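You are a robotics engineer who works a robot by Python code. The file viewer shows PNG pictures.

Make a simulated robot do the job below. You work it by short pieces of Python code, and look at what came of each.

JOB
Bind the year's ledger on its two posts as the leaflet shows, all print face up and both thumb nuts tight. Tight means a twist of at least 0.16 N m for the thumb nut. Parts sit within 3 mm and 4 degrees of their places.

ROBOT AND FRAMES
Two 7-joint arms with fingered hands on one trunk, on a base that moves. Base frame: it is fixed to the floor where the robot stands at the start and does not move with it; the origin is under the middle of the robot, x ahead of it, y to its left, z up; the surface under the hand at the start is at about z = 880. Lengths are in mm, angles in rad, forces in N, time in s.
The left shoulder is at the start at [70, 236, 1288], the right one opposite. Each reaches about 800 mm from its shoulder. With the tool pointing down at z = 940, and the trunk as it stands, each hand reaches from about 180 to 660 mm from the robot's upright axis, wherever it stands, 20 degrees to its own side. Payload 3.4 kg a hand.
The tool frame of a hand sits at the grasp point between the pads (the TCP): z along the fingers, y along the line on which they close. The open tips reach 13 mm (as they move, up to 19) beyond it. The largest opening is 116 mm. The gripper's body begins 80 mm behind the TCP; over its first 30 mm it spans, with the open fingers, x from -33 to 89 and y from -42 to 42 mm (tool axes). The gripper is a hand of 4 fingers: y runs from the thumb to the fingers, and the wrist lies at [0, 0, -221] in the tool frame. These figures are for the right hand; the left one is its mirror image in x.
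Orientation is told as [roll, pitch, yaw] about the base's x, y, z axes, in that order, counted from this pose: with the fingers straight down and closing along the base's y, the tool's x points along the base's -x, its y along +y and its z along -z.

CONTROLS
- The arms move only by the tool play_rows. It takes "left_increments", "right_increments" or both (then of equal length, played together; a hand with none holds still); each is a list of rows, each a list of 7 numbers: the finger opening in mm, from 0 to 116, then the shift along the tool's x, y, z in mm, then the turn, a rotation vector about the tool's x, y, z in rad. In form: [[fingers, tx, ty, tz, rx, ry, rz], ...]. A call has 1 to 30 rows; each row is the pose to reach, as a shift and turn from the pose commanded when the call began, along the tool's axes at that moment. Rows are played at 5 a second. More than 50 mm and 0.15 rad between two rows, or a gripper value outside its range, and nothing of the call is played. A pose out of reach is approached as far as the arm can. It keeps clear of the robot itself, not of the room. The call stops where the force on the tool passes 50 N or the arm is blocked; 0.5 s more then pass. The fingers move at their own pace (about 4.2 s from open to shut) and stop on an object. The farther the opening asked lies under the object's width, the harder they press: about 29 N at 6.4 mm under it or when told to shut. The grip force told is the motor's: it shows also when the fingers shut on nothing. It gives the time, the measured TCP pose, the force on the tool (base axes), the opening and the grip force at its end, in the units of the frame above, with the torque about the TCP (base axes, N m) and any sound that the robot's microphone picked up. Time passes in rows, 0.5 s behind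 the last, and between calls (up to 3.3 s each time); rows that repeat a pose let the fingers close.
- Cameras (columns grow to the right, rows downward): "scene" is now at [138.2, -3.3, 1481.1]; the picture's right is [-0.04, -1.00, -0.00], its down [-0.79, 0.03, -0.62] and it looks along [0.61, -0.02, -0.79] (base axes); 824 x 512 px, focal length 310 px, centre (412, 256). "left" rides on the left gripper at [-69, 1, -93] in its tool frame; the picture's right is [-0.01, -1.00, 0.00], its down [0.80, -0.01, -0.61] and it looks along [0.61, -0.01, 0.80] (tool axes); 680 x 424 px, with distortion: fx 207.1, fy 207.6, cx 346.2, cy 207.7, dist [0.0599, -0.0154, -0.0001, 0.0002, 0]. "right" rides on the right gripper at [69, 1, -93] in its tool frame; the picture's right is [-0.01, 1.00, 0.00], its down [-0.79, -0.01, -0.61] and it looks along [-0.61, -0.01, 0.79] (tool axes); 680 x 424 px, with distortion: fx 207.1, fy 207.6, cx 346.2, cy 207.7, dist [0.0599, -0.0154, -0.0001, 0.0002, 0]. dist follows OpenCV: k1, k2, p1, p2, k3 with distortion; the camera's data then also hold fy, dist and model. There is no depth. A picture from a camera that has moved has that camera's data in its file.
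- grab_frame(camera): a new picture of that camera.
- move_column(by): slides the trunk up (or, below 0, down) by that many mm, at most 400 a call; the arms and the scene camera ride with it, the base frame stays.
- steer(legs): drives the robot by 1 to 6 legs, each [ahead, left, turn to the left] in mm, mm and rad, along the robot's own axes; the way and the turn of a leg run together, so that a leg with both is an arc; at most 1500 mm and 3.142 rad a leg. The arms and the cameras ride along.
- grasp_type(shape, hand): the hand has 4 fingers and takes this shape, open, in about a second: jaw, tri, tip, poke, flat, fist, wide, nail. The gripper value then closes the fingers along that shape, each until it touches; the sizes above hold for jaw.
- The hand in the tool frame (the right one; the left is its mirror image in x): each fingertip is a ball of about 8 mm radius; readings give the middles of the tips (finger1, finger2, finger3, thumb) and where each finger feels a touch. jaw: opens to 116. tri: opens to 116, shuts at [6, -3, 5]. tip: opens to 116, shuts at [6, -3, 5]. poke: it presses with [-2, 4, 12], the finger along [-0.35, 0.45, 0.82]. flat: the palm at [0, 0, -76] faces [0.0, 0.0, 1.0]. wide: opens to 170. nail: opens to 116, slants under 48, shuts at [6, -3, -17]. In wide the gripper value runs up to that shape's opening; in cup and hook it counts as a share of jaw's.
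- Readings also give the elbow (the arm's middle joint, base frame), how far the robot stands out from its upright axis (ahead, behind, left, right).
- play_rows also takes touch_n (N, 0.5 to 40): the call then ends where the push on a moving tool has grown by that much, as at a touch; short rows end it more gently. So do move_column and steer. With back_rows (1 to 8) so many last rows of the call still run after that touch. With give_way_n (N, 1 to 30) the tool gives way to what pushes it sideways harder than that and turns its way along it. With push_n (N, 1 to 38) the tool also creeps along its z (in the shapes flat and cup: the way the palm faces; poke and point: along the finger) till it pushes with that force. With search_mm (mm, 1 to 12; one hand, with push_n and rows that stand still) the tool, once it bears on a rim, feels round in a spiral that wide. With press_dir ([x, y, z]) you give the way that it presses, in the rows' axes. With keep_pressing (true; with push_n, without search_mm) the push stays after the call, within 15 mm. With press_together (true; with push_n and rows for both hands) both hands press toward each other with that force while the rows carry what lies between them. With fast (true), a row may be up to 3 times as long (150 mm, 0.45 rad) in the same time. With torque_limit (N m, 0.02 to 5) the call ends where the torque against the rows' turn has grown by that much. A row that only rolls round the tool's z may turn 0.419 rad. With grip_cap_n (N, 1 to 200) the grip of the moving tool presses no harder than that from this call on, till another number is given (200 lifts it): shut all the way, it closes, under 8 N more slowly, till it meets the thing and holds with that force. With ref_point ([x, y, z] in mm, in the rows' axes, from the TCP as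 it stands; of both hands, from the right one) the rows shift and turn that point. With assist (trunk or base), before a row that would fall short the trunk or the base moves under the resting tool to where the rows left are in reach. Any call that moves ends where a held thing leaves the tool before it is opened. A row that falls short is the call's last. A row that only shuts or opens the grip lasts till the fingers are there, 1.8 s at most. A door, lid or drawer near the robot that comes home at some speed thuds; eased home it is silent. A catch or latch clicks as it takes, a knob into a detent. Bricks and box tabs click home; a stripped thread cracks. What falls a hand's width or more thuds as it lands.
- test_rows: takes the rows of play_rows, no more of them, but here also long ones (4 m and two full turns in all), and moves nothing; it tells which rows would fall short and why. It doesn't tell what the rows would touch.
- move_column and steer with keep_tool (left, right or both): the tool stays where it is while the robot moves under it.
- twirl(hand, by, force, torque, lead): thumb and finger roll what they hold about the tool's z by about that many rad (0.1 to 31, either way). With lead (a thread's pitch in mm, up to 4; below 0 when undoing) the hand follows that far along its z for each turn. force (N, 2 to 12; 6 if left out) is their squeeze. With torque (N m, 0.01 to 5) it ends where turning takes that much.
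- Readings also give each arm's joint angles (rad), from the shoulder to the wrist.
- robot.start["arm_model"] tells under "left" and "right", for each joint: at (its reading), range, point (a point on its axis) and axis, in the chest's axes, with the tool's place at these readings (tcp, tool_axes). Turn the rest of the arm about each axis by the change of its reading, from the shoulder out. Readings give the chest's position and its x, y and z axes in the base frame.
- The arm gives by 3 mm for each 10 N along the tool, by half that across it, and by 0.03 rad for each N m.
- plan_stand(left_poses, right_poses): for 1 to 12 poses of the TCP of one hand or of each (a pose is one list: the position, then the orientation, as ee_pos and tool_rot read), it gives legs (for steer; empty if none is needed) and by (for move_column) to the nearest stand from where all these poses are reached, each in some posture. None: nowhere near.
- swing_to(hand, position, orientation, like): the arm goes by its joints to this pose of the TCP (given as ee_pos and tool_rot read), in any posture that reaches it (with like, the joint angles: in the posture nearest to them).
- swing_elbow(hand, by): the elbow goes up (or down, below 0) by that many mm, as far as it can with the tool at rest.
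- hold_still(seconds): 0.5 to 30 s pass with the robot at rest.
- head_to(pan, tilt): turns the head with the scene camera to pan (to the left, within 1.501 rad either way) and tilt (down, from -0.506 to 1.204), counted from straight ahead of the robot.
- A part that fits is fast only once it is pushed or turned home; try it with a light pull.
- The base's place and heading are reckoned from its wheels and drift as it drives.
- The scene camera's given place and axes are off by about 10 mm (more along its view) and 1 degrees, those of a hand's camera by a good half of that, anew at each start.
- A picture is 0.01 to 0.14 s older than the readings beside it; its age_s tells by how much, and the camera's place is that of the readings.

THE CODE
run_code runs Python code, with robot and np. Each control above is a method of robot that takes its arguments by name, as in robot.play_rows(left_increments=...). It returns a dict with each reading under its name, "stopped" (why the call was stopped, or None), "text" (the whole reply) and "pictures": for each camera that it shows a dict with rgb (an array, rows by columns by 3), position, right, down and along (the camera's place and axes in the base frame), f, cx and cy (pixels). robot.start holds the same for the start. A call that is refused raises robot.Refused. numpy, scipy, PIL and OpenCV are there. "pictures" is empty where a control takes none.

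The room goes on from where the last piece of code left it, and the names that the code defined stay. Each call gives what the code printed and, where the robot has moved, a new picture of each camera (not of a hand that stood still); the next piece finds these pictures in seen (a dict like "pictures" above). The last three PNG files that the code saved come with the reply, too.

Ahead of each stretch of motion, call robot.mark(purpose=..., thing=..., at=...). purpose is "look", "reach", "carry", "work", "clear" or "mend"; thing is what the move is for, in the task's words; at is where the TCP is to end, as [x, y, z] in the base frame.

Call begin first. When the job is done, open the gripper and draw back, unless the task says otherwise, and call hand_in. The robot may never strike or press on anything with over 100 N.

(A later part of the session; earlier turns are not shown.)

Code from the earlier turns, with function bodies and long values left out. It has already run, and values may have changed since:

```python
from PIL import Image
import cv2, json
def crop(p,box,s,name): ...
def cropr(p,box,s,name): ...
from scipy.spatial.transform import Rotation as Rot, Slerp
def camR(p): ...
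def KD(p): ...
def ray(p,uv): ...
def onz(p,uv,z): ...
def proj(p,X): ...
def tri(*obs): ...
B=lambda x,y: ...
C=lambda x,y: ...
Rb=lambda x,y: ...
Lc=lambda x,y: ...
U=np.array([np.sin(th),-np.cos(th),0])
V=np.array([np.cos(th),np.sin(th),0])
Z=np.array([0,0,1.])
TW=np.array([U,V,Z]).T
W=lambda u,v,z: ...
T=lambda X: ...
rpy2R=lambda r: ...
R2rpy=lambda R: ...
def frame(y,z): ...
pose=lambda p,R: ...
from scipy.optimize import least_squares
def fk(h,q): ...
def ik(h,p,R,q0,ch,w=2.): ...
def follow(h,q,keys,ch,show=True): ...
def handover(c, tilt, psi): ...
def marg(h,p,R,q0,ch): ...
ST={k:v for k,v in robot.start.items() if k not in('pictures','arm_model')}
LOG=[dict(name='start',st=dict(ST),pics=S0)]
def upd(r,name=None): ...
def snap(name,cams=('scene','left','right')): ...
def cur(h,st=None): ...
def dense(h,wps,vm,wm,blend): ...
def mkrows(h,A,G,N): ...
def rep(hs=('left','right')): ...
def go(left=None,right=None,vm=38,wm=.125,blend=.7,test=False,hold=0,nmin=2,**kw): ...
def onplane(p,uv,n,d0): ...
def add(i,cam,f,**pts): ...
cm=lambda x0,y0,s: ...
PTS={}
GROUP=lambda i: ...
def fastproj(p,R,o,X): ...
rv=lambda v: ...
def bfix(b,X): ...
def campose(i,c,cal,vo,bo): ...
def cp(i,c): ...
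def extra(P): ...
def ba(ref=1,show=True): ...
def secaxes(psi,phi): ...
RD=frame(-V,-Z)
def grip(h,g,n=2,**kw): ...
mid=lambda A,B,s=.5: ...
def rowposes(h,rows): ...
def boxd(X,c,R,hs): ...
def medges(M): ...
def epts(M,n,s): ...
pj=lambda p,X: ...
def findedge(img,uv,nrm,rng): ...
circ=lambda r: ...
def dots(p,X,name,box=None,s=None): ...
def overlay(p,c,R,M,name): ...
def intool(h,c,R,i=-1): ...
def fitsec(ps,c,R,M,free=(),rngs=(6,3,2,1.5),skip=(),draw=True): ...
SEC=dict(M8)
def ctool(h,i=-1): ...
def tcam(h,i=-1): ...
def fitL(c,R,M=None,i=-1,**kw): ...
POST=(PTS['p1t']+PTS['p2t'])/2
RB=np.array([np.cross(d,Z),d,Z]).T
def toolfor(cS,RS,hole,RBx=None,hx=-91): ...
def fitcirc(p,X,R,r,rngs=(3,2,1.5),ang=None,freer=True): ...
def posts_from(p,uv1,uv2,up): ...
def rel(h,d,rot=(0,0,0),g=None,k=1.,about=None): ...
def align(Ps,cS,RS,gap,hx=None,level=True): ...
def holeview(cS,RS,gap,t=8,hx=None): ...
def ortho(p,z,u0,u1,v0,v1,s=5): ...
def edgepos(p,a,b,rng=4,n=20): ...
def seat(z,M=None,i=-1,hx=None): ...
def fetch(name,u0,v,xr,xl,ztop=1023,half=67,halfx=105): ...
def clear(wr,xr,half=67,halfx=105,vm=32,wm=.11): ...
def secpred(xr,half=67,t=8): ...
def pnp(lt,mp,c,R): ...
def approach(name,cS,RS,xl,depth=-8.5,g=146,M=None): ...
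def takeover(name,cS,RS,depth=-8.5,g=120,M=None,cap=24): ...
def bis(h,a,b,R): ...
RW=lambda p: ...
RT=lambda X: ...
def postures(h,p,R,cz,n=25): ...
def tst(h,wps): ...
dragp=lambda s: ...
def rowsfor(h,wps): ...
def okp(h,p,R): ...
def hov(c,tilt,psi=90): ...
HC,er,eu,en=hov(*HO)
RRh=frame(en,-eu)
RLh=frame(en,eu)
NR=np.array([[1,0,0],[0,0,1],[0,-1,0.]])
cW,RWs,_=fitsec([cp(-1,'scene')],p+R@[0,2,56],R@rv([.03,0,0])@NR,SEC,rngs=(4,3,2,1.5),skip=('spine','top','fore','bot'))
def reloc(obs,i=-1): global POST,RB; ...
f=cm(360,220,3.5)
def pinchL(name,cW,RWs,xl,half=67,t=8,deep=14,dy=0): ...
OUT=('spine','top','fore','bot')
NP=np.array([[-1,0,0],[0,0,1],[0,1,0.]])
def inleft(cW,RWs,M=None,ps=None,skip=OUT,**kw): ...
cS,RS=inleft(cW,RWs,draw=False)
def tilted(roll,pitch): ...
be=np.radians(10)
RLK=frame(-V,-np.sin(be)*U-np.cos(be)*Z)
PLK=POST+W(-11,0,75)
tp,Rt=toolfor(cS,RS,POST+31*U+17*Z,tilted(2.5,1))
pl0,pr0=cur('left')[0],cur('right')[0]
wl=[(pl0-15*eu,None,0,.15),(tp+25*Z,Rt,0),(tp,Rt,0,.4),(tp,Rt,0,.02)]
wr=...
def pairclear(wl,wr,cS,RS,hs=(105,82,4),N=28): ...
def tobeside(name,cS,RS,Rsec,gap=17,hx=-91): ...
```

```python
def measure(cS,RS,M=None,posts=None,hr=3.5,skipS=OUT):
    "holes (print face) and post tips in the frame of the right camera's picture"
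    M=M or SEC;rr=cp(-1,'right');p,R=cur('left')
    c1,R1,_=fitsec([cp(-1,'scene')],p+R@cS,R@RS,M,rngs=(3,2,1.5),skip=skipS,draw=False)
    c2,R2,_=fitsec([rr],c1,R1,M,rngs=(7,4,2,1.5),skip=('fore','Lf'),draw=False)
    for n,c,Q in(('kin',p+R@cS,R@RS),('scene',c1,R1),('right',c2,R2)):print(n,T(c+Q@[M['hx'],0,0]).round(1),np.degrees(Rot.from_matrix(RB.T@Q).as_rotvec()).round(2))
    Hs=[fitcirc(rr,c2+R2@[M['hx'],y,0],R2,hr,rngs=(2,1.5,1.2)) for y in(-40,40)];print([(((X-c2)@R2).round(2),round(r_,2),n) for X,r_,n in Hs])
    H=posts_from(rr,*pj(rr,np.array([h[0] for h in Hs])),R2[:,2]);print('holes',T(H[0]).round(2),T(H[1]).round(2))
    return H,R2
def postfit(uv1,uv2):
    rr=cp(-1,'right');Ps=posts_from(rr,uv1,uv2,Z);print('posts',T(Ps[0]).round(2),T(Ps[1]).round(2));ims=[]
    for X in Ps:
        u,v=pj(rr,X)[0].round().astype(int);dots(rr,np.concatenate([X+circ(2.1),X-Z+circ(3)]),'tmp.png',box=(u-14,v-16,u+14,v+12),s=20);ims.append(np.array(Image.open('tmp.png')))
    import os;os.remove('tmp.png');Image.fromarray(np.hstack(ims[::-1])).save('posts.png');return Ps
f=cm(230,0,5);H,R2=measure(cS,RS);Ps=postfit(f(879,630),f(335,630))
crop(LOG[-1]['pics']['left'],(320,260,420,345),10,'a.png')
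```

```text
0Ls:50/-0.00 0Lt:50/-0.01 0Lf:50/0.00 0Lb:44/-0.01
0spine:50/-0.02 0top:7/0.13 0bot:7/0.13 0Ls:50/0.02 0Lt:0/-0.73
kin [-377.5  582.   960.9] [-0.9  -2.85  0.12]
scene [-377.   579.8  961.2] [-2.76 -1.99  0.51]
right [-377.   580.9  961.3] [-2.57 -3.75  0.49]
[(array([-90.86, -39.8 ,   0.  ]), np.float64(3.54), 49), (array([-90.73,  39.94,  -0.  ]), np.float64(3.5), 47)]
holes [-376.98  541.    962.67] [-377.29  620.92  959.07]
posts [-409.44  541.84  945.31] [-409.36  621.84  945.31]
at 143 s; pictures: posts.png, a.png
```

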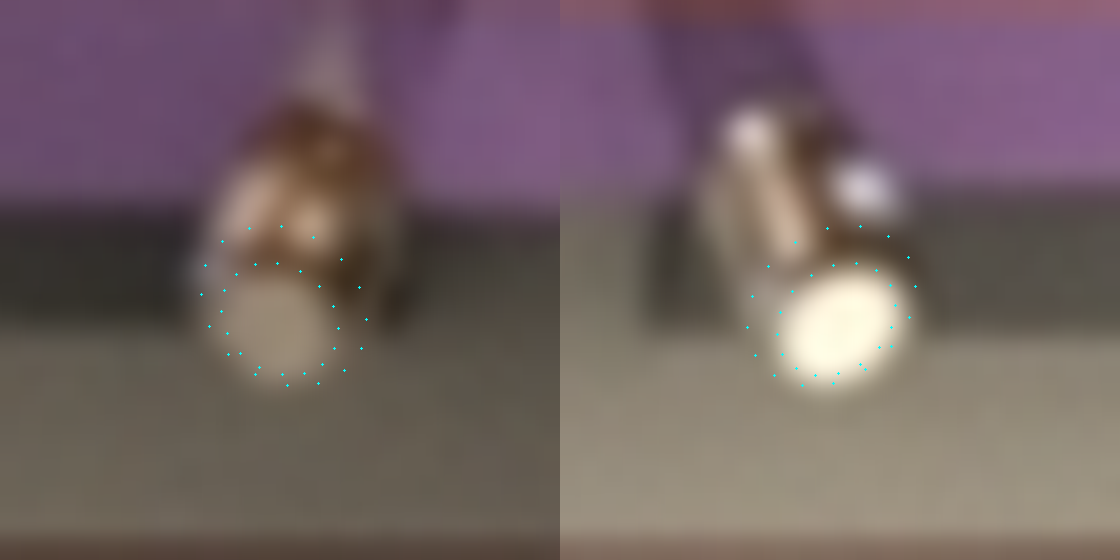

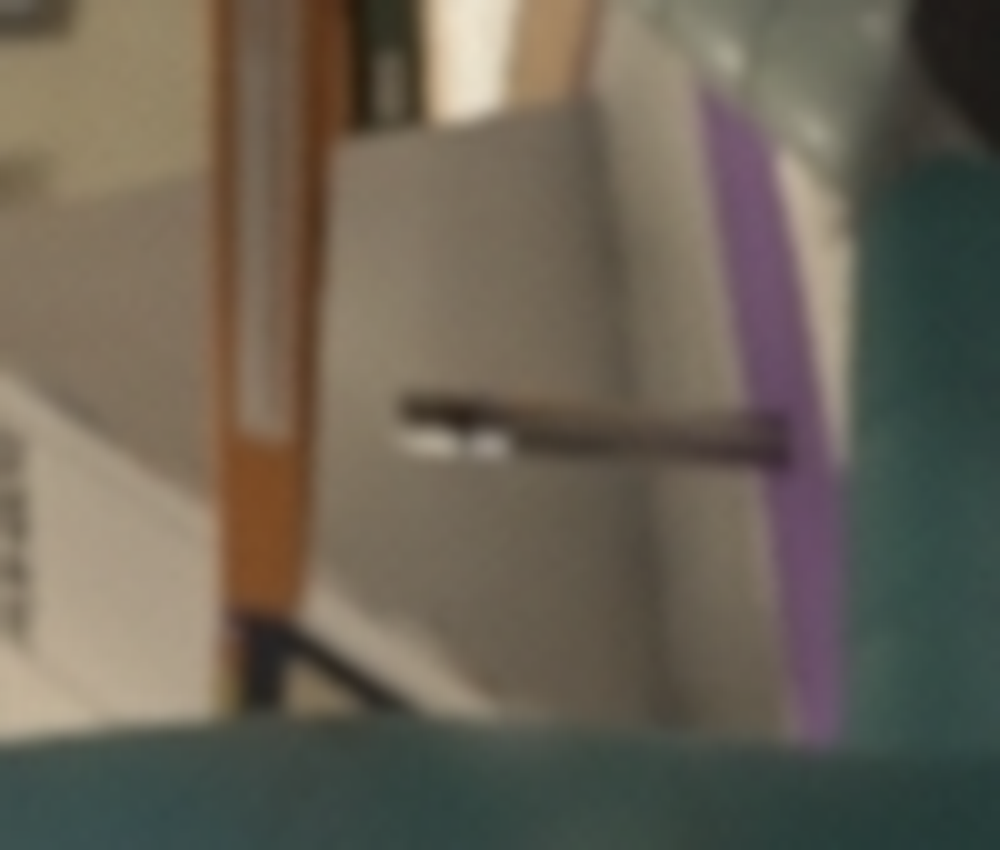

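```python
Ps=posts_from(cp(-1,'right'),f(880,631.5),f(334.5,631.5),Z)
def overposts(H,Ps,gap,dpitch=0,droll=0,t=8,n=(-.045,.028)):
    hm,pm=(H[0]+H[1])/2,(Ps[0]+Ps[1])/2;a,b=T(H[1]-H[0]),T(Ps[1]-Ps[0]);yaw=np.arctan2(b[1],b[0])-np.arctan2(a[1],a[0])
    d=T(pm-hm)+[n[0]*t/2,n[1]*t/2,gap];print('shift',d.round(2),'yaw deg',np.degrees(yaw).round(2))
    return d,(np.radians(dpitch),np.radians(droll),yaw),hm
d,rot,hm=overposts(H,Ps,11,dpitch=1)
w=[rel('left',d,rot,about=hm)]
robot.mark(purpose='carry',thing='section Q3',at=list(w[-1][0]))
r=go(left=w,vm=8,touch_n=3)
P=snap('Q3 over posts');H,R2=measure(cS,RS);d,rot,hm=overposts(H,Ps,11)
print(cp(-1,'right')['position']-cp(-2,'right')['position'],Rot.from_matrix(camR(cp(-1,'right'))@camR(cp(-2,'right')).T).as_rotvec())
def shiftimg(i,j,box):
    a,b=[cv2.cvtColor(LOG[k]['pics']['right']['rgb'],cv2.COLOR_RGB2GRAY).astype(np.float32)[box[1]:box[3],box[0]:box[2]] for k in(i,j)]
    return cv2.findTransformECC(a,b,np.eye(2,3,dtype=np.float32),cv2.MOTION_TRANSLATION)[1][:,2]
print('image shift',shiftimg(-2,-1,(20,80,170,210)))
crop(P['right'],(230,40,470,190),5,'a.png');crop(P['left'],(320,240,420,345),8,'b.png')
```

```text
shift [-32.4    0.97  -3.99] yaw deg -0.28
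left uvz [-299.3  524.3  958.5] y [-0.026 -0.041  0.999] z [-0.004  0.999  0.041] F [-0.5  0.1  0.1] M [-0.1  -0.04 -0.01] w 4.3 gf 29.3 q [-0.24 -0.01 -1.03  1.55  1.16  0.82 -1.31]
stopped None t 145.6
snap 32 Q3 over posts
0Ls:50/-0.01 0Lt:50/-0.01 0Lf:50/0.00 0Lb:45/-0.01
0spine:50/-0.05 0top:18/0.16 0bot:7/0.51 0Ls:50/0.03 0Lt:13/-0.16 0Lb:9/-0.21
kin [-409.2  582.   959.2] [-0.22 -2.38 -0.11]
scene [-409.3  580.4  958.1] [-2.05 -1.73  0.29]
right [-409.3  581.3  958.6] [-1.58 -2.35  0.03]
[(array([-90.98, -40.  ,  -0.  ]), np.float64(3.38), 43), (array([-90.71,  39.95,   0.  ]), np.float64(3.32), 49)]
holes [-409.62  541.28  959.6 ] [-409.22  621.25  957.41]
shift [-0.11  0.66 -1.63] yaw deg 0.23
[0.    0.101 0.2  ] [ 0. -0. -0.]
image shift [-0.067 -0.301]
at 146 s; pictures: scene, left, a.png, b.png
```

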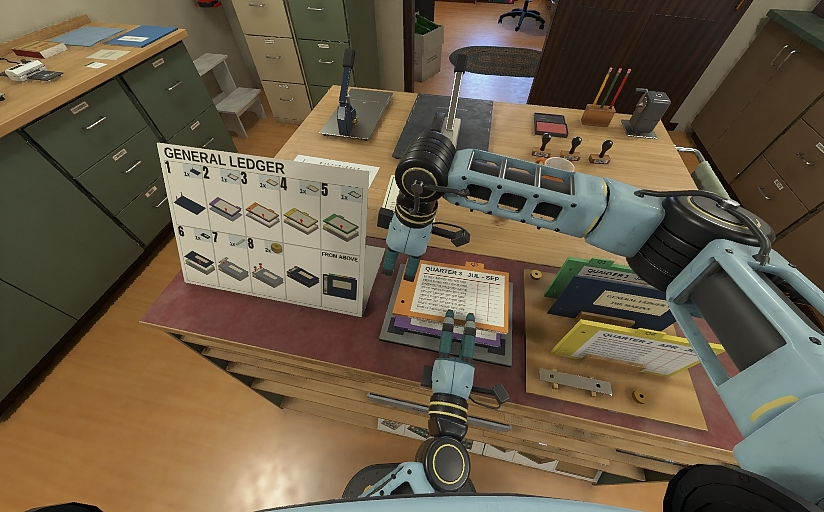

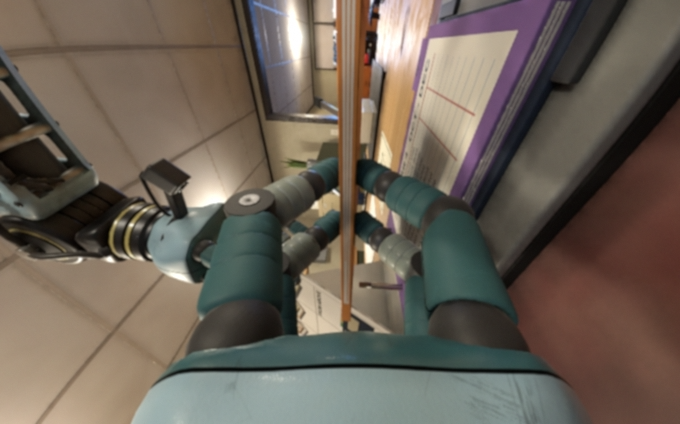

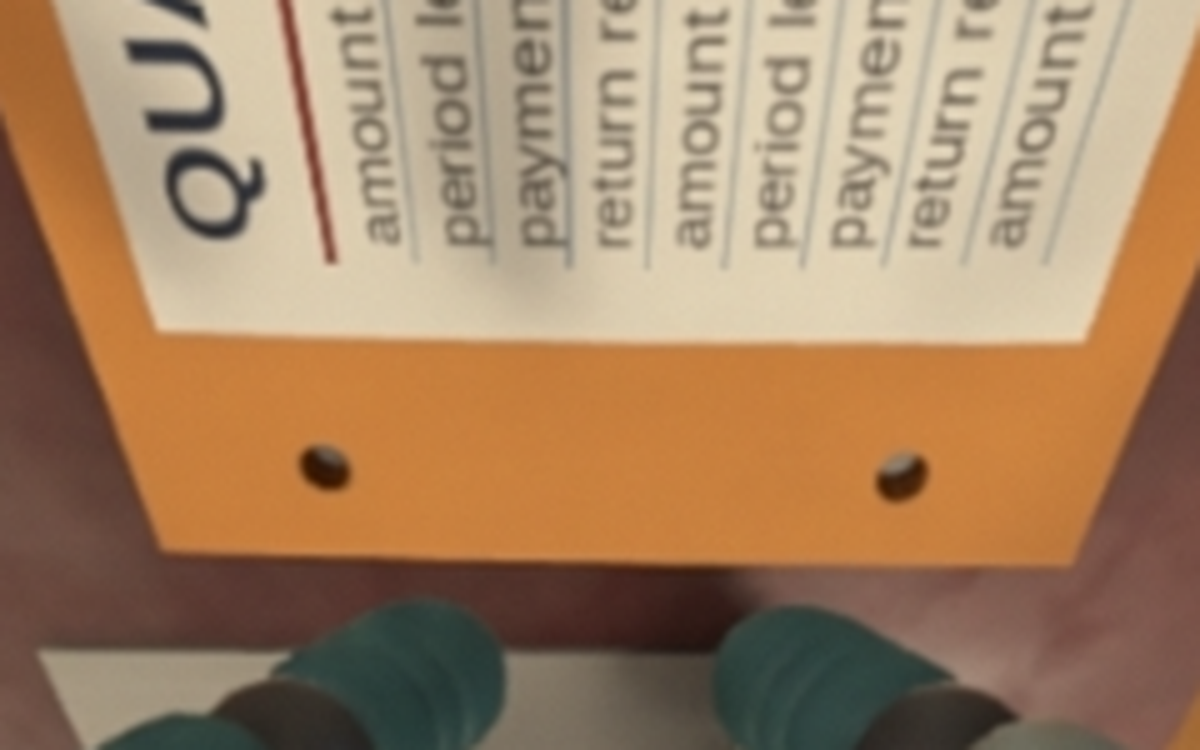

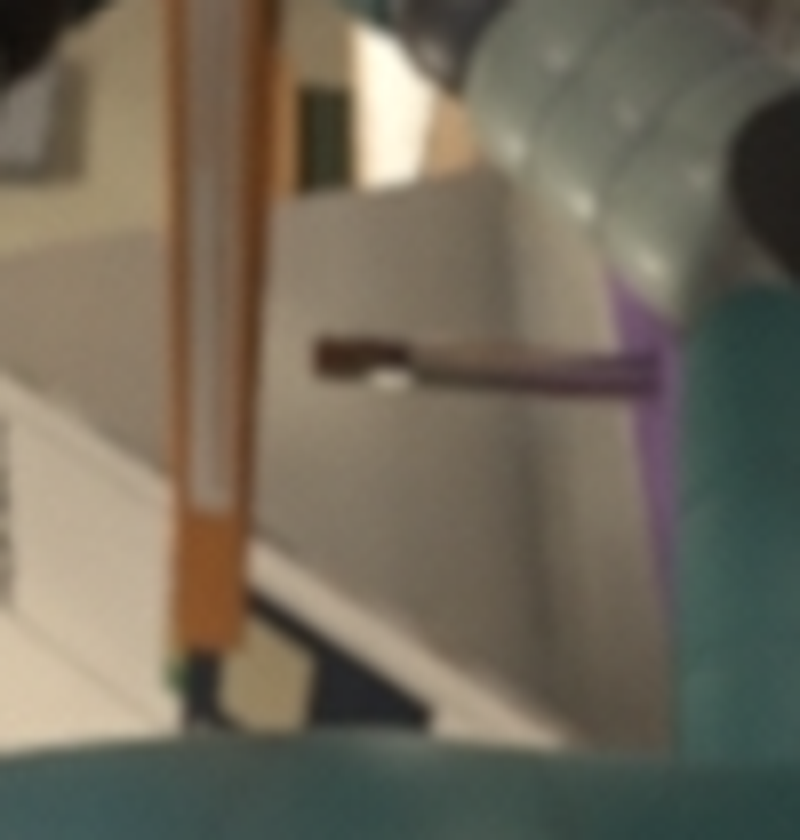

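```python
w=[rel('left',(.1,.6,-2),(0,0,.003),about=hm,k=.6),rel('left',(.1,.6,-16.5),(0,0,.003),about=hm)]
robot.mark(purpose='carry',thing='section Q3',at=list(w[-1][0]))
r=go(left=w,vm=2.5,touch_n=3,blend=.3)
P=snap('Q3 threaded')
crop(P['right'],(230,40,470,190),5,'a.png');crop(P['left'],(320,140,560,345),5,'b.png')
```

```text
left uvz [-298.8  527.7  941.2] y [-0.028 -0.041  0.999] z [-0.006  0.999  0.041] F [ 2.1 -1.5  0.9] M [-0.08 -0.02  0.02] w 4.3 gf 29.1 q [-0.21 -0.02 -1.04  1.47  1.14  0.84 -1.25]
stopped None t 148.6
snap 33 Q3 threaded
at 149 s; pictures: scene, left, a.png, b.png
```

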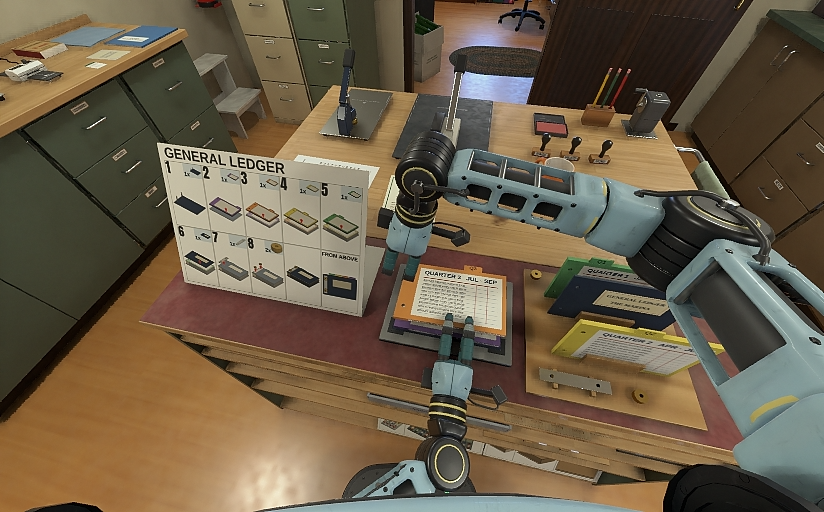

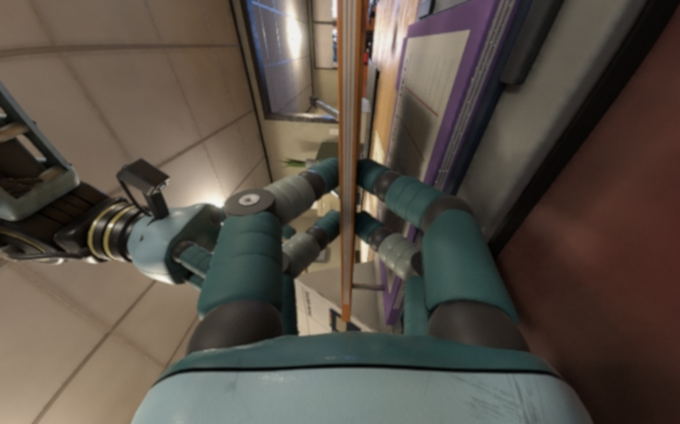

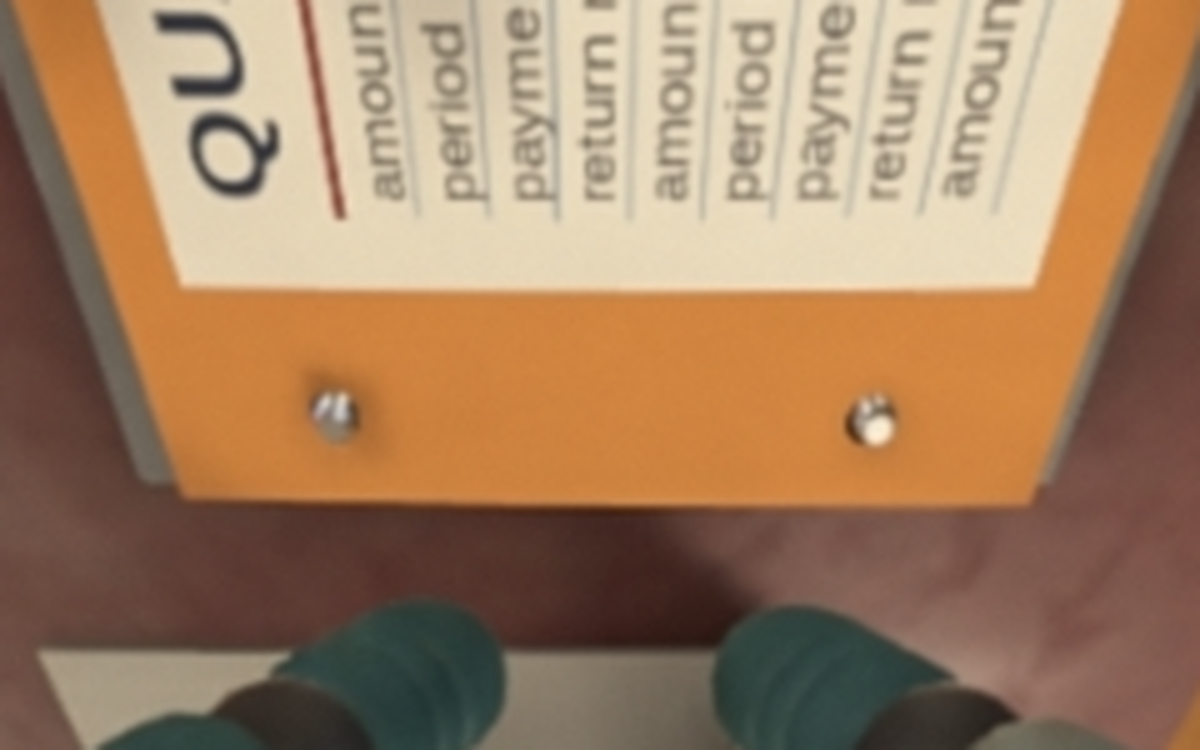

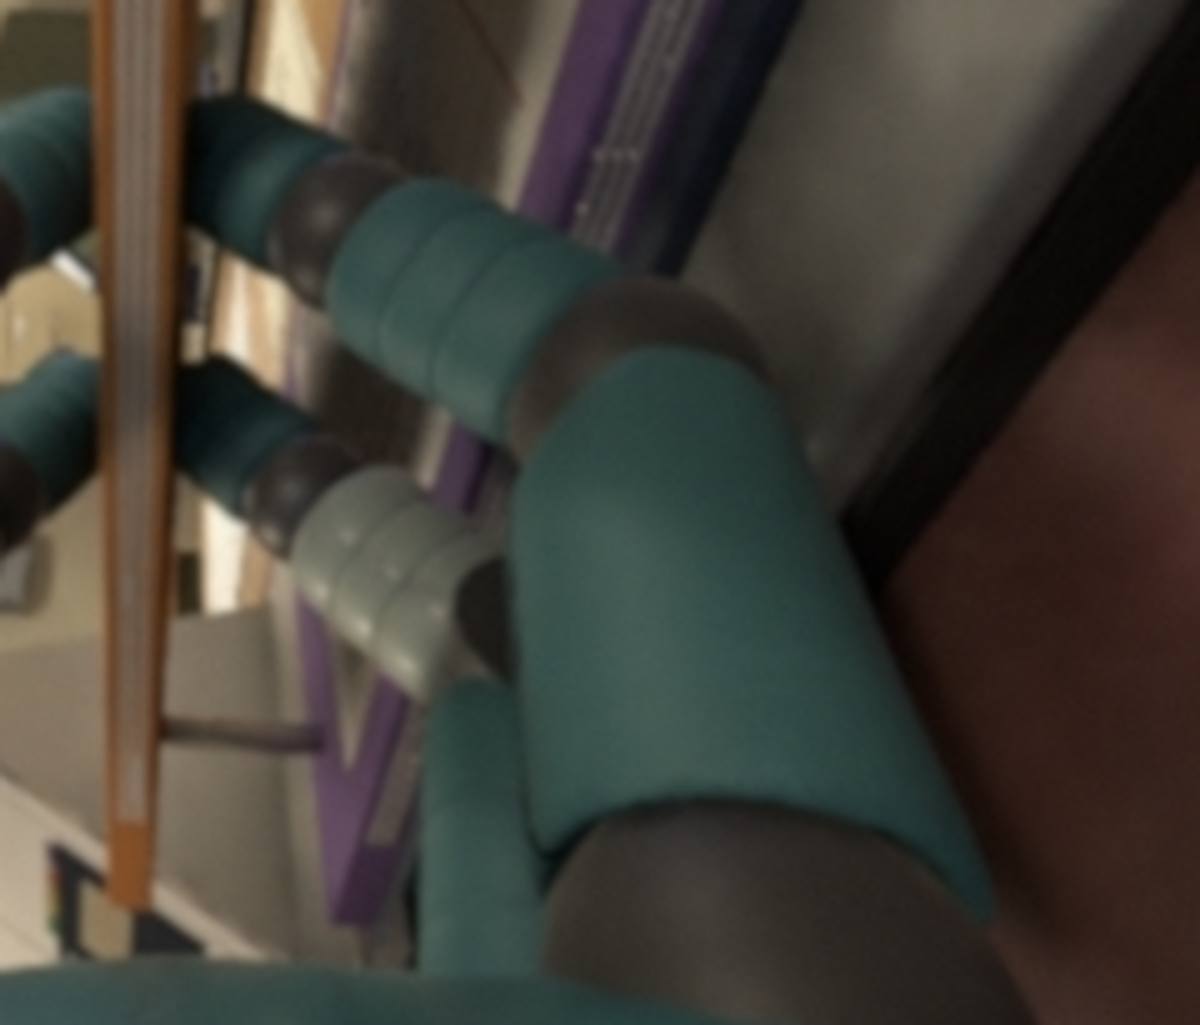

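```python
def release(name,g=15,up=2.5,back=30):
    w=[rel('left',(0,0,up),g=g,k=.12),rel('left',(0,-back,up),g=g)]
    robot.mark(purpose='clear',thing=name,at=list(w[-1][0]))
    r=go(left=w,vm=6,blend=.3);print([l for l in r['text'].split('\n') if 'sound' in l or 'heard' in l])
    P=snap(name+' released');crop(P['right'],(230,0,470,190),4,'a.png');crop(P['left'],(320,0,600,345),3,'b.png')
def seatR(z,M=None):
    M=M or SEC;c0=POST*[1,1,0]+z*Z-M['hx']*RB[:,0]
    for cam,sk in(('right',('fore','Lf')),('scene',OUT)):
        c,R,_=fitsec([cp(-1,cam)],c0,RB,M,rngs=(4,3,2,1.5),skip=sk,draw=False);print(cam,'holes at',T(c+R@[M['hx'],0,0]).round(1),'rot deg',np.degrees(Rot.from_matrix(RB.T@R).as_rotvec()).round(2))
release('section Q3');seatR(912)
```

```text
left uvz [-299.9  497.7  944.4] y [-0.026 -0.046  0.999] z [-0.006  0.999  0.046] F [0.3 0.9 0.9] M [ 0.   -0.01  0.01] w 14.3 gf 0.0 q [-0.28  0.03 -1.07  1.54  1.11  0.87 -1.25]
stopped None t 152.5
[]
snap 34 section Q3 released
0spine:43/-0.04 0top:18/0.13 0bot:11/0.38 0Ls:50/0.02 0Lt:12/-0.18 0Lb:9/-0.18
right holes at [-409.6  582.1  912.5] rot deg [ 0.68 -0.85 -0.58]
0Ls:50/-0.01 0Lt:50/0.01 0Lf:50/-0.02 0Lb:39/0.02
scene holes at [-409.6  580.9  912. ] rot deg [ 0.15  0.06 -0.35]
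at 152 s; pictures: scene, left, a.png, b.png
```

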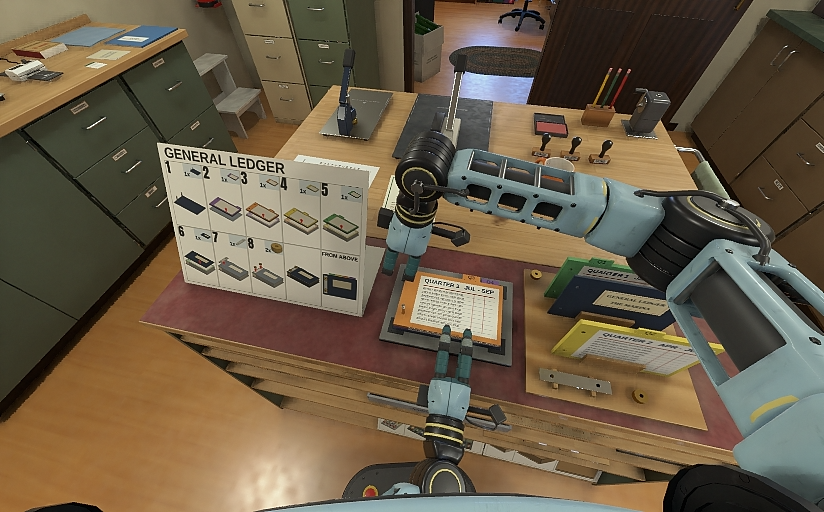

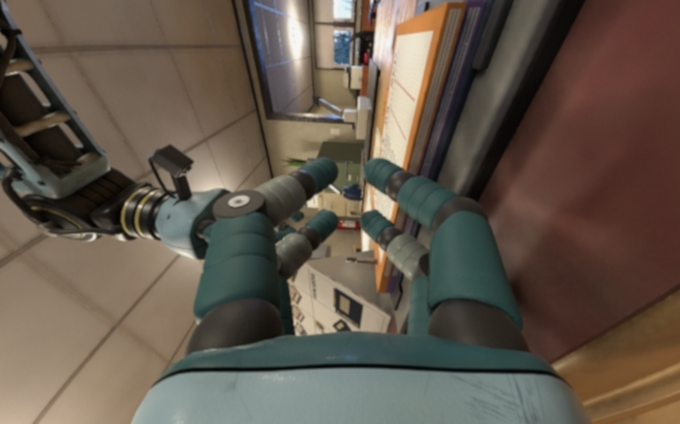

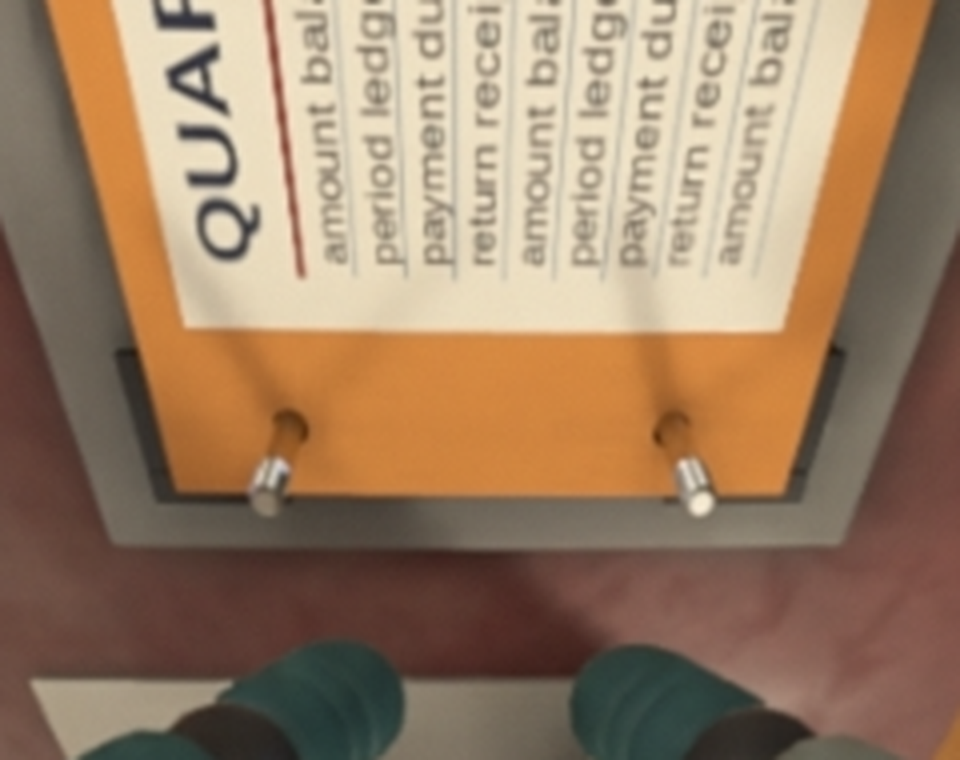

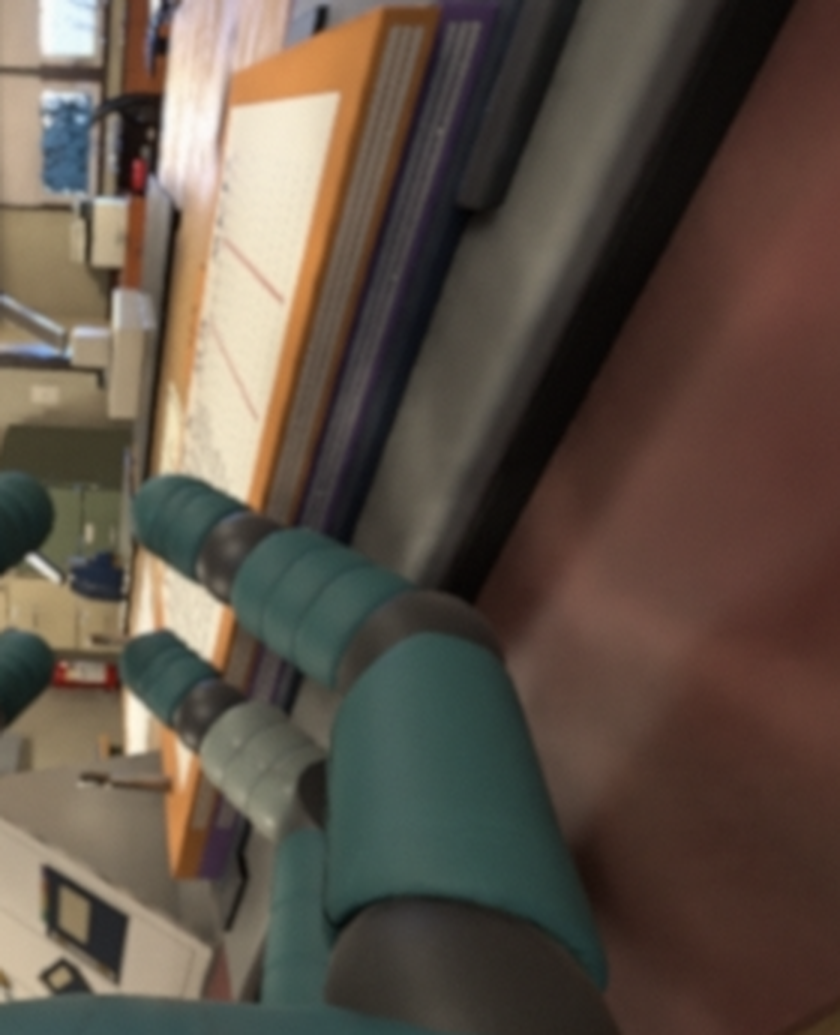

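```python
def toover(name,u,v,z,xl):
    tp=W(u,v,z);p0,R0_=cur('left')
    wl=[(p0-10*V,None,24,.06),(HC+xl*er-112*eu,RLh,24)];wr=[rel('right',(40,0,50),g=20),(W(-150,v,1100),RD,20),(tp+55*Z,RD,20),(tp+35*Z,RD,20,.5)]
    robot.mark(purpose='reach',thing=name,at=list(tp))
    go(left=wl,right=wr,test=True);go(left=wl,right=wr);print(T(ST['right_elbow']));snap('over '+name)
toover('section Q2',-8,530,1015,20)
p=cp(-1,'right');print(T(ctool('right')[0]))
print('v',[edgepos(p,(a,v,1023),(b,v,1023)) for a,b in[(-105,-60),(25,65)] for v in(526,534)],'u',edgepos(p,(-113,528,1023),(-113,532,1023),5))
```

```text
19 rows; every row is in reach
left fingertips at the last pose, as now bent (base frame): [[560.0, 331.0, 1119.0], [591.0, 331.0, 1141.0], [609.0, 330.0, 1117.0], [577.0, 330.0, 1095.0]]
right fingertips at the last pose, as now bent (base frame): [[494.0, -139.0, 1046.0], [503.0, -102.0, 1045.0], [539.0, -111.0, 1046.0], [529.0, -148.0, 1046.0]]
left uvz [-469.3  483.5 1117.3] y [ 0.144 -0.556  0.818] z [0.966 0.257 0.004] F [-0.4 -0.8 -0.2] M [-0.01 -0.    0.01] w 24.0 gf 0.0 q [ 1.14  1.23 -1.65  2.02  0.04  0.78  0.42]
right uvz [  -5.7  530.6 1050.8] y [ 0.003 -1.     0.001] z [-0.001 -0.001 -1.   ] F [-0.4 -0.1  0.2] M [-0.03  0.02  0.01] w 21.3 gf 0.0 q [ 1.27  1.85 -1.37  2.32 -1.57  1.45  0.74]
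stopped None t 157.5
[ 176.948  287.952 1310.   ]
snap 35 over section Q2
[  -6.485  531.057 1049.923]
v [524.2, 533.66, 525.87, 533.9] u -112.53
at 157 s; pictures: scene, right, left
```

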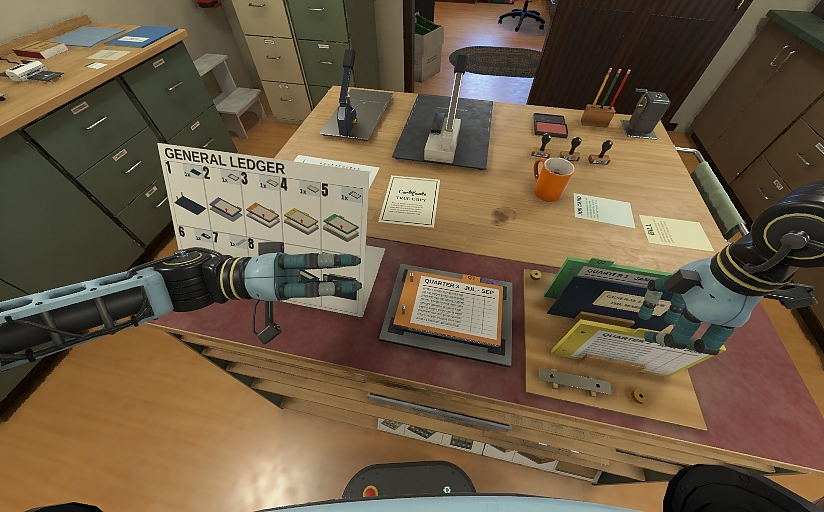

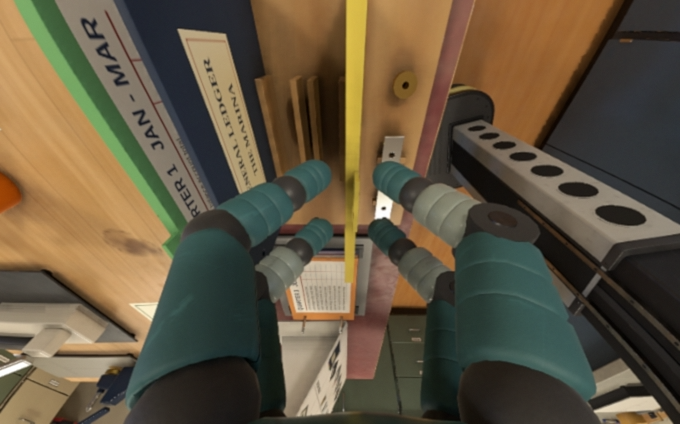

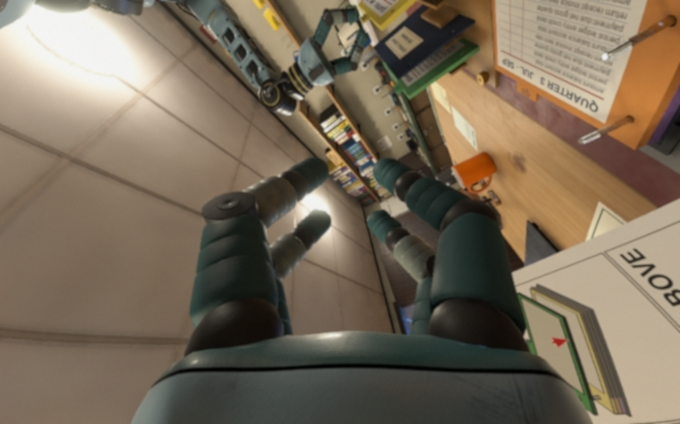

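```python
RACK={'Q1':[(-121,91,654,664,888,1023),(-85,-46,654,659,1023,1039)],'cover':[(-117,101,613,619,888,1029)]}
def clear(wr,xr,half=67,halfx=105,vm=32,wm=.11,dep=12):
    A,G=dense('right',wr,vm,wm,.7);pl,Rl=cur('left')
    Lp=pl+np.array([[x,y,z] for x in(-19,19) for y,z in((-20,5),(20,5),(-42,-40),(42,-40))]+[[-80,0,-93]])@Rl.T
    g=np.array([[x-xr,0,z] for x in np.linspace(-halfx,halfx,43) for z in np.linspace(-dep,2*half-dep,15)]);dl=[];dr={k:[] for k in RACK}
    for a in A[::5]:
        R=Rot.from_quat(a[3:]).as_matrix();X=(a[:3]+g@R.T)@TW
        dl.append(boxd(Lp,a[:3]+R@[-xr,0,half-dep],R,np.array([halfx,4,half])).min()-9)
        for k,bs in RACK.items():
            for b in bs:b=np.reshape(b,(3,2));dr[k].append(boxd(X,b.mean(1),np.eye(3),(b[:,1]-b[:,0])/2).min())
    out={'left':round(min(dl))}|{k:round(min(v)) for k,v in dr.items()};print(out);return min(out.values())
def pick(name,uvz,half=67,halfx=105,dep=12):
    d=np.array(uvz)-T(ctool('right')[0]);w=[rel('right',d,g=20)]
    go(right=w,vm=12);r=grip('right',0);print(T(r['right_mean force']))
    assert r.get('right_touch') and all(x is not None for x in r['right_touch'])
    p0,R0_=cur('right');pr=HC+(half-dep)*eu;top=p0*[1,1,0]+1180*Z;via=(top+pr)/2;via[2]=1215
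    wr=[(p0+42*Z,R0_,0,.22),(top,R0_,0),(via,mid(RD,RRh,.4),0),(pr,RRh,0)]
    robot.mark(purpose='carry',thing=name,at=list(pr))
    assert clear(wr,0,half,halfx,dep=dep)>=12
    go(right=wr,vm=32,wm=.11,test=True);return wr
def athand(name,M=None,half=67,dep=12,t=8,skip=OUT):
    snap(name+' at handover');M=M or SEC
    p,R=cur('right');cW,RWs,_=fitsec([cp(-1,'scene')],p+R@[0,t/2-2,half-dep-1],R@rv([.03,0,0])@NR,M,rngs=(5,3,2,1.5),skip=skip);intool('right',cW,RWs)
    X=np.concatenate([epts(M,'bot',np.linspace(0,1,30))+[0,0,z] for z in(0,-t)]);dots(cp(-1,'left'),cW+X@RWs.T,'a.png',box=(280,0,420,280),s=3.5);return cW,RWs
wr=pick('section Q2',(-7.5,529.9,1011))
r=go(right=wr,vm=32,wm=.11);cW,RWs=athand('section Q2')
```

```text
right uvz [  -8.3  531.2 1011.4] y [ 0.001 -1.     0.001] z [-0.001 -0.001 -1.   ] F [1.  0.1 0.4] M [-0.03  0.01 -0.01] w 21.3 gf 0.1 q [ 1.2   1.82 -1.44  2.3  -1.66  1.34  0.76]
stopped None t 159.0
right uvz [  -8.4  531.  1010.9] y [ 0.003 -1.     0.001] z [-0.003 -0.001 -1.   ] F [ 0.1 -0.2  0.7] M [0.01 0.08 0.02] w 5.1 gf 29.2 q [ 1.2   1.82 -1.44  2.3  -1.66  1.34  0.75]
stopped None t 160.5
{'right_fingertips': [[19.6, 9.3, 4.0], [-18.6, 8.0, 4.2], [-18.8, -8.2, 3.9], [19.3, -8.8, 3.5]], 'right_touch': [[18.9, 4.5, 4.6], [-17.6, 4.8, 4.1], [-19.3, -4.2, 4.4], [19.0, -4.1, 3.3]]}
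[ 0.01 -0.08  0.2 ]
{'left': 36, 'Q1': 123, 'cover': 82}
28 rows; every row is in reach
right fingertips at the last pose, as now bent (base frame): [[582.0, 172.0, 1125.0], [614.0, 172.0, 1146.0], [624.0, 172.0, 1132.0], [592.0, 171.0, 1111.0]]
right uvz [-313.   542.5 1128.4] y [ 0.146 -0.557  0.818] z [-0.966 -0.257 -0.003] F [ 0.9 -0.5 -1.5] M [ 0.02 -0.08 -0.02] w 5.3 gf 29.1 q [ 0.89  1.26 -1.31  1.95 -0.11  0.9   0.59]
stopped None t 166.6
snap 36 section Q2 at handover
0Ls:50/-0.02 0Lt:41/0.10 0Lf:50/-0.03 0Lb:50/0.06
right face centre in tool [ 1.2   2.01 54.17] rot deg [3.62 0.85 1.43]
at 167 s; pictures: scene, right, fit0.png, a.png
```

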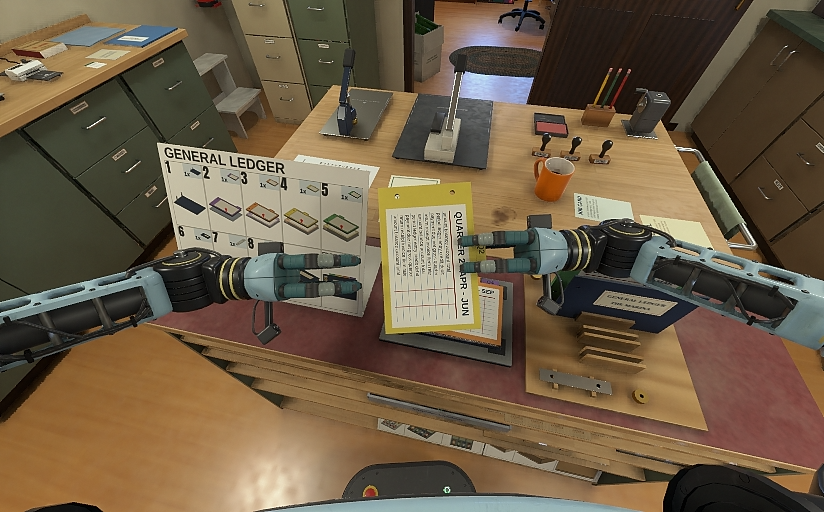

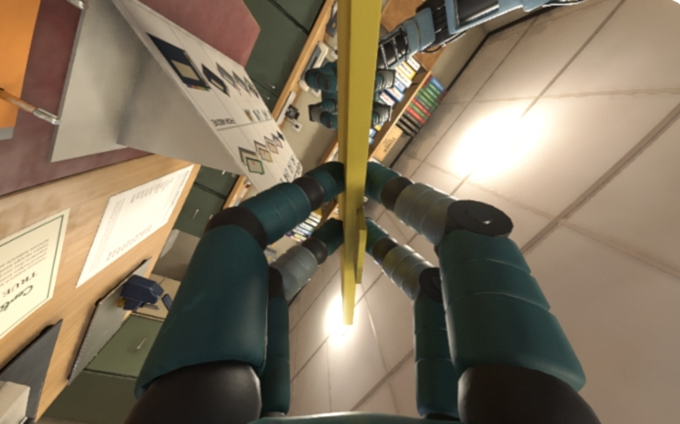

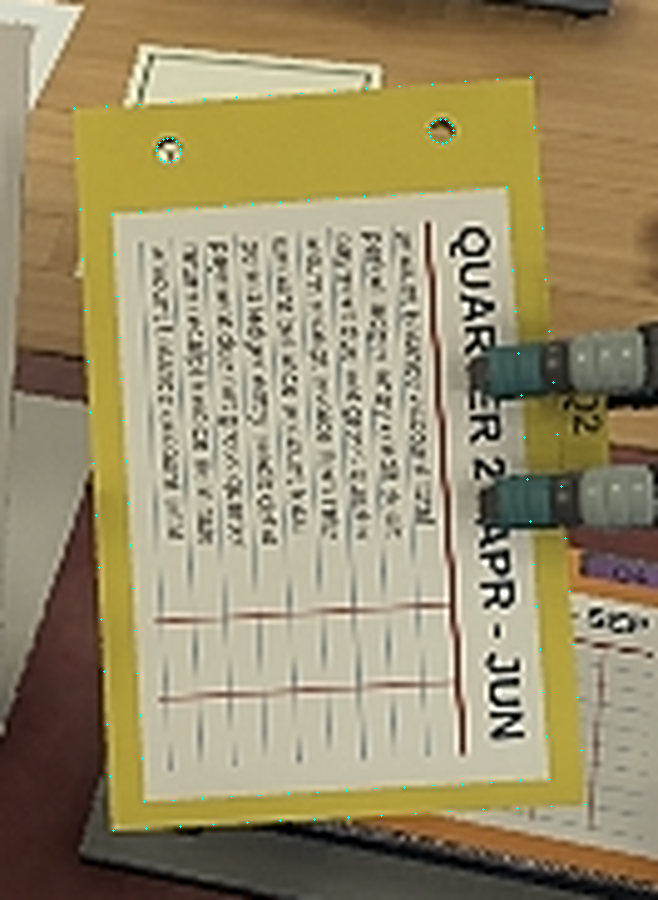

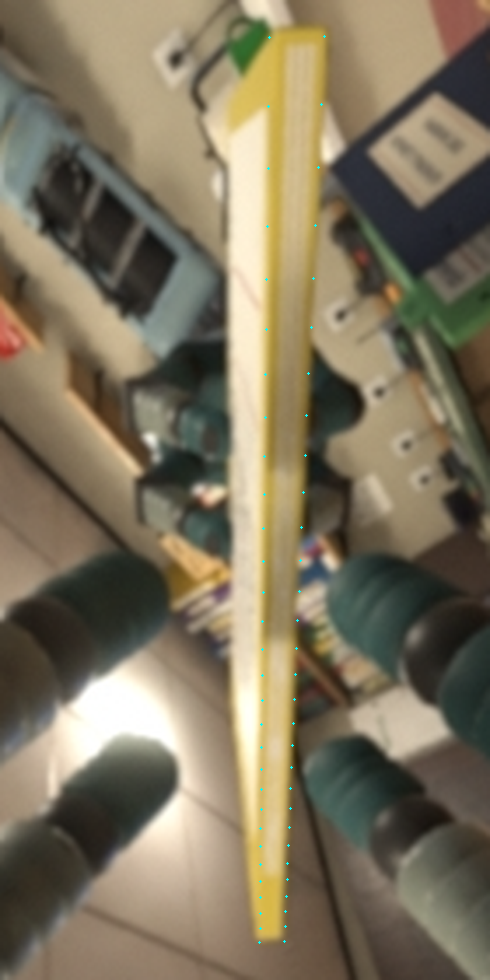

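```python
def pinchL(name,cW,RWs,xl,half=67,t=8,deep=14,dy=0):
    Rt=frame(RWs[:,2],RWs[:,1]);tp=cW+RWs@[xl,-half+deep-5,-t/2+dy];Rt=Rt@rv([-.02,0,0])
    robot.mark(purpose='reach',thing=name+' (handover to the left hand)',at=list(tp))
    go(left=[(tp-30*RWs[:,1],Rt,20),(tp,Rt,20)],vm=14,wm=.05,blend=.4)
    r=grip('left',0,grip_cap_n=200);rep(['right'])
    assert r.get('left_touch') and all(x is not None for x in r['left_touch']) and ST['left_grip_force']>20
    robot.mark(purpose='clear',thing=name,at=list(cur('right')[0]+55*eu))
    grip('right',20,n=1);snap(name+' in left')
pinchL('section Q2',cW,RWs,20,deep=13)
cS,RS=inleft(cW,RWs,draw=False)
RS=rv([np.radians(1.2),0,0])@RS
P=tobeside('section Q2',cS,RS,tilted(2.5,1))
H,R2=measure(cS,RS);Ps=postfit(*pj(cp(-1,'right'),np.array(Ps)))
```

```text
left uvz [-418.2  498.3 1110.7] y [ 0.059 -0.557  0.828] z [0.972 0.222 0.08 ] F [-1.3 -0.5  0.1] M [-0.01  0.02  0.  ] w 19.6 gf 0.0 q [ 1.09  1.03 -1.65  1.96  0.14  0.73  0.32]
stopped None t 168.4
left uvz [-417.9  498.3 1110.8] y [ 0.059 -0.558  0.828] z [0.972 0.222 0.08 ] F [1.2 1.1 0. ] M [0.02 0.03 0.01] w 4.4 gf 29.3 q [ 1.09  1.03 -1.65  1.96  0.14  0.72  0.32]
stopped None t 169.8
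{'left_fingertips': [[-19.5, 8.8, 3.8], [19.1, 9.6, 4.2], [18.8, -7.8, 4.6], [-19.9, -8.0, 4.2]], 'left_touch': [[-18.8, 4.1, 4.6], [18.4, 4.0, 3.8], [18.7, -3.9, 4.1], [-18.8, -3.2, 4.6]]}
right uvz [-313.3  542.2 1128.3] y [ 0.144 -0.556  0.818] z [-0.966 -0.257 -0.005] F [-0.9  0.3 -0.9] M [-0.06 -0.09  0.04] w 5.4 gf 28.3 q [ 0.89  1.26 -1.31  1.95 -0.11  0.9   0.59]
stopped None t 169.8
right uvz [-313.1  542.6 1128.7] y [ 0.144 -0.554  0.82 ] z [-0.966 -0.257 -0.004] F [-0.3  0.7 -0.3] M [0. 0. 0.] w 20.7 gf 0.0 q [ 0.89  1.26 -1.31  1.95 -0.11  0.9   0.6 ]
stopped None t 170.9
{'right_fingertips': [[19.2, 17.9, 3.6], [-19.4, 18.6, 4.9], [-18.6, -17.6, 5.4], [19.0, -18.0, 5.6]]}
snap 37 section Q2 in left
0Ls:50/-0.02 0Lt:41/0.06 0Lf:50/-0.03 0Lb:42/0.05
in left [20.1  1.5 58.1] [ 3.04 -0.24 -0.36]
[1, 1, 4, 20, 32, 33, 29, 29, 36, 47, 59, 67, 71, 74, 77, 81, 86, 92, 100, 109, 115, 115, 107, 93, 75, 57, 46, 42] u range -481.0 -179.0
left uvz [-266.2  525.1  964.1] y [-0.038 -0.052  0.998] z [-0.005  0.999  0.052] F [ 0.8 -0.4  0.3] M [-0.1  -0.01 -0.03] w 4.8 gf 28.6 q [-0.23 -0.11 -1.06  1.45  1.11  0.85 -1.3 ]
right uvz [-419.4  582.1 1020.6] y [ 0.004 -1.    -0.003] z [-0.176  0.002 -0.984] F [ 0.5 -0.1  0. ] M [ 0.01  0.   -0.02] w 20.2 gf 0.1 q [ 1.5   0.42 -1.63  1.68 -1.64  1.31  1.51]
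stopped None t 176.2
[-490.492  107.29  1021.6  ] [ -80.38   531.405 1266.6  ] [[-19.6, 3.5, 4.8], [18.7, 4.1, 4.3], [18.7, -4.4, 3.7], [-18.8, -3.9, 4.9]]
snap 38 section Q2 beside posts
0Ls:40/-0.02 0Lt:40/0.02 0Lf:24/-0.37 0Lb:47/0.02
0spine:50/-0.02 0top:7/0.16 0bot:6/0.19 0Ls:50/0.04
kin [-377.2  583.1  963.8] [-1.24 -2.54 -0.  ]
scene [-376.7  582.8  966.2] [ 5.76 -1.7   0.62]
right [-375.2  581.4  962.6] [-1.26 -3.79  0.32]
[(array([-90.82, -39.79,   0.  ]), np.float64(3.53), 48), (array([-90.75,  39.88,   0.  ]), np.float64(3.53), 49)]
holes [-375.29  541.45  962.98] [-375.47  621.43  961.2 ]
posts [-409.39  541.82  945.88] [-409.31  621.82  945.88]
at 176 s; pictures: scene, right, left, a.png, posts.png
```

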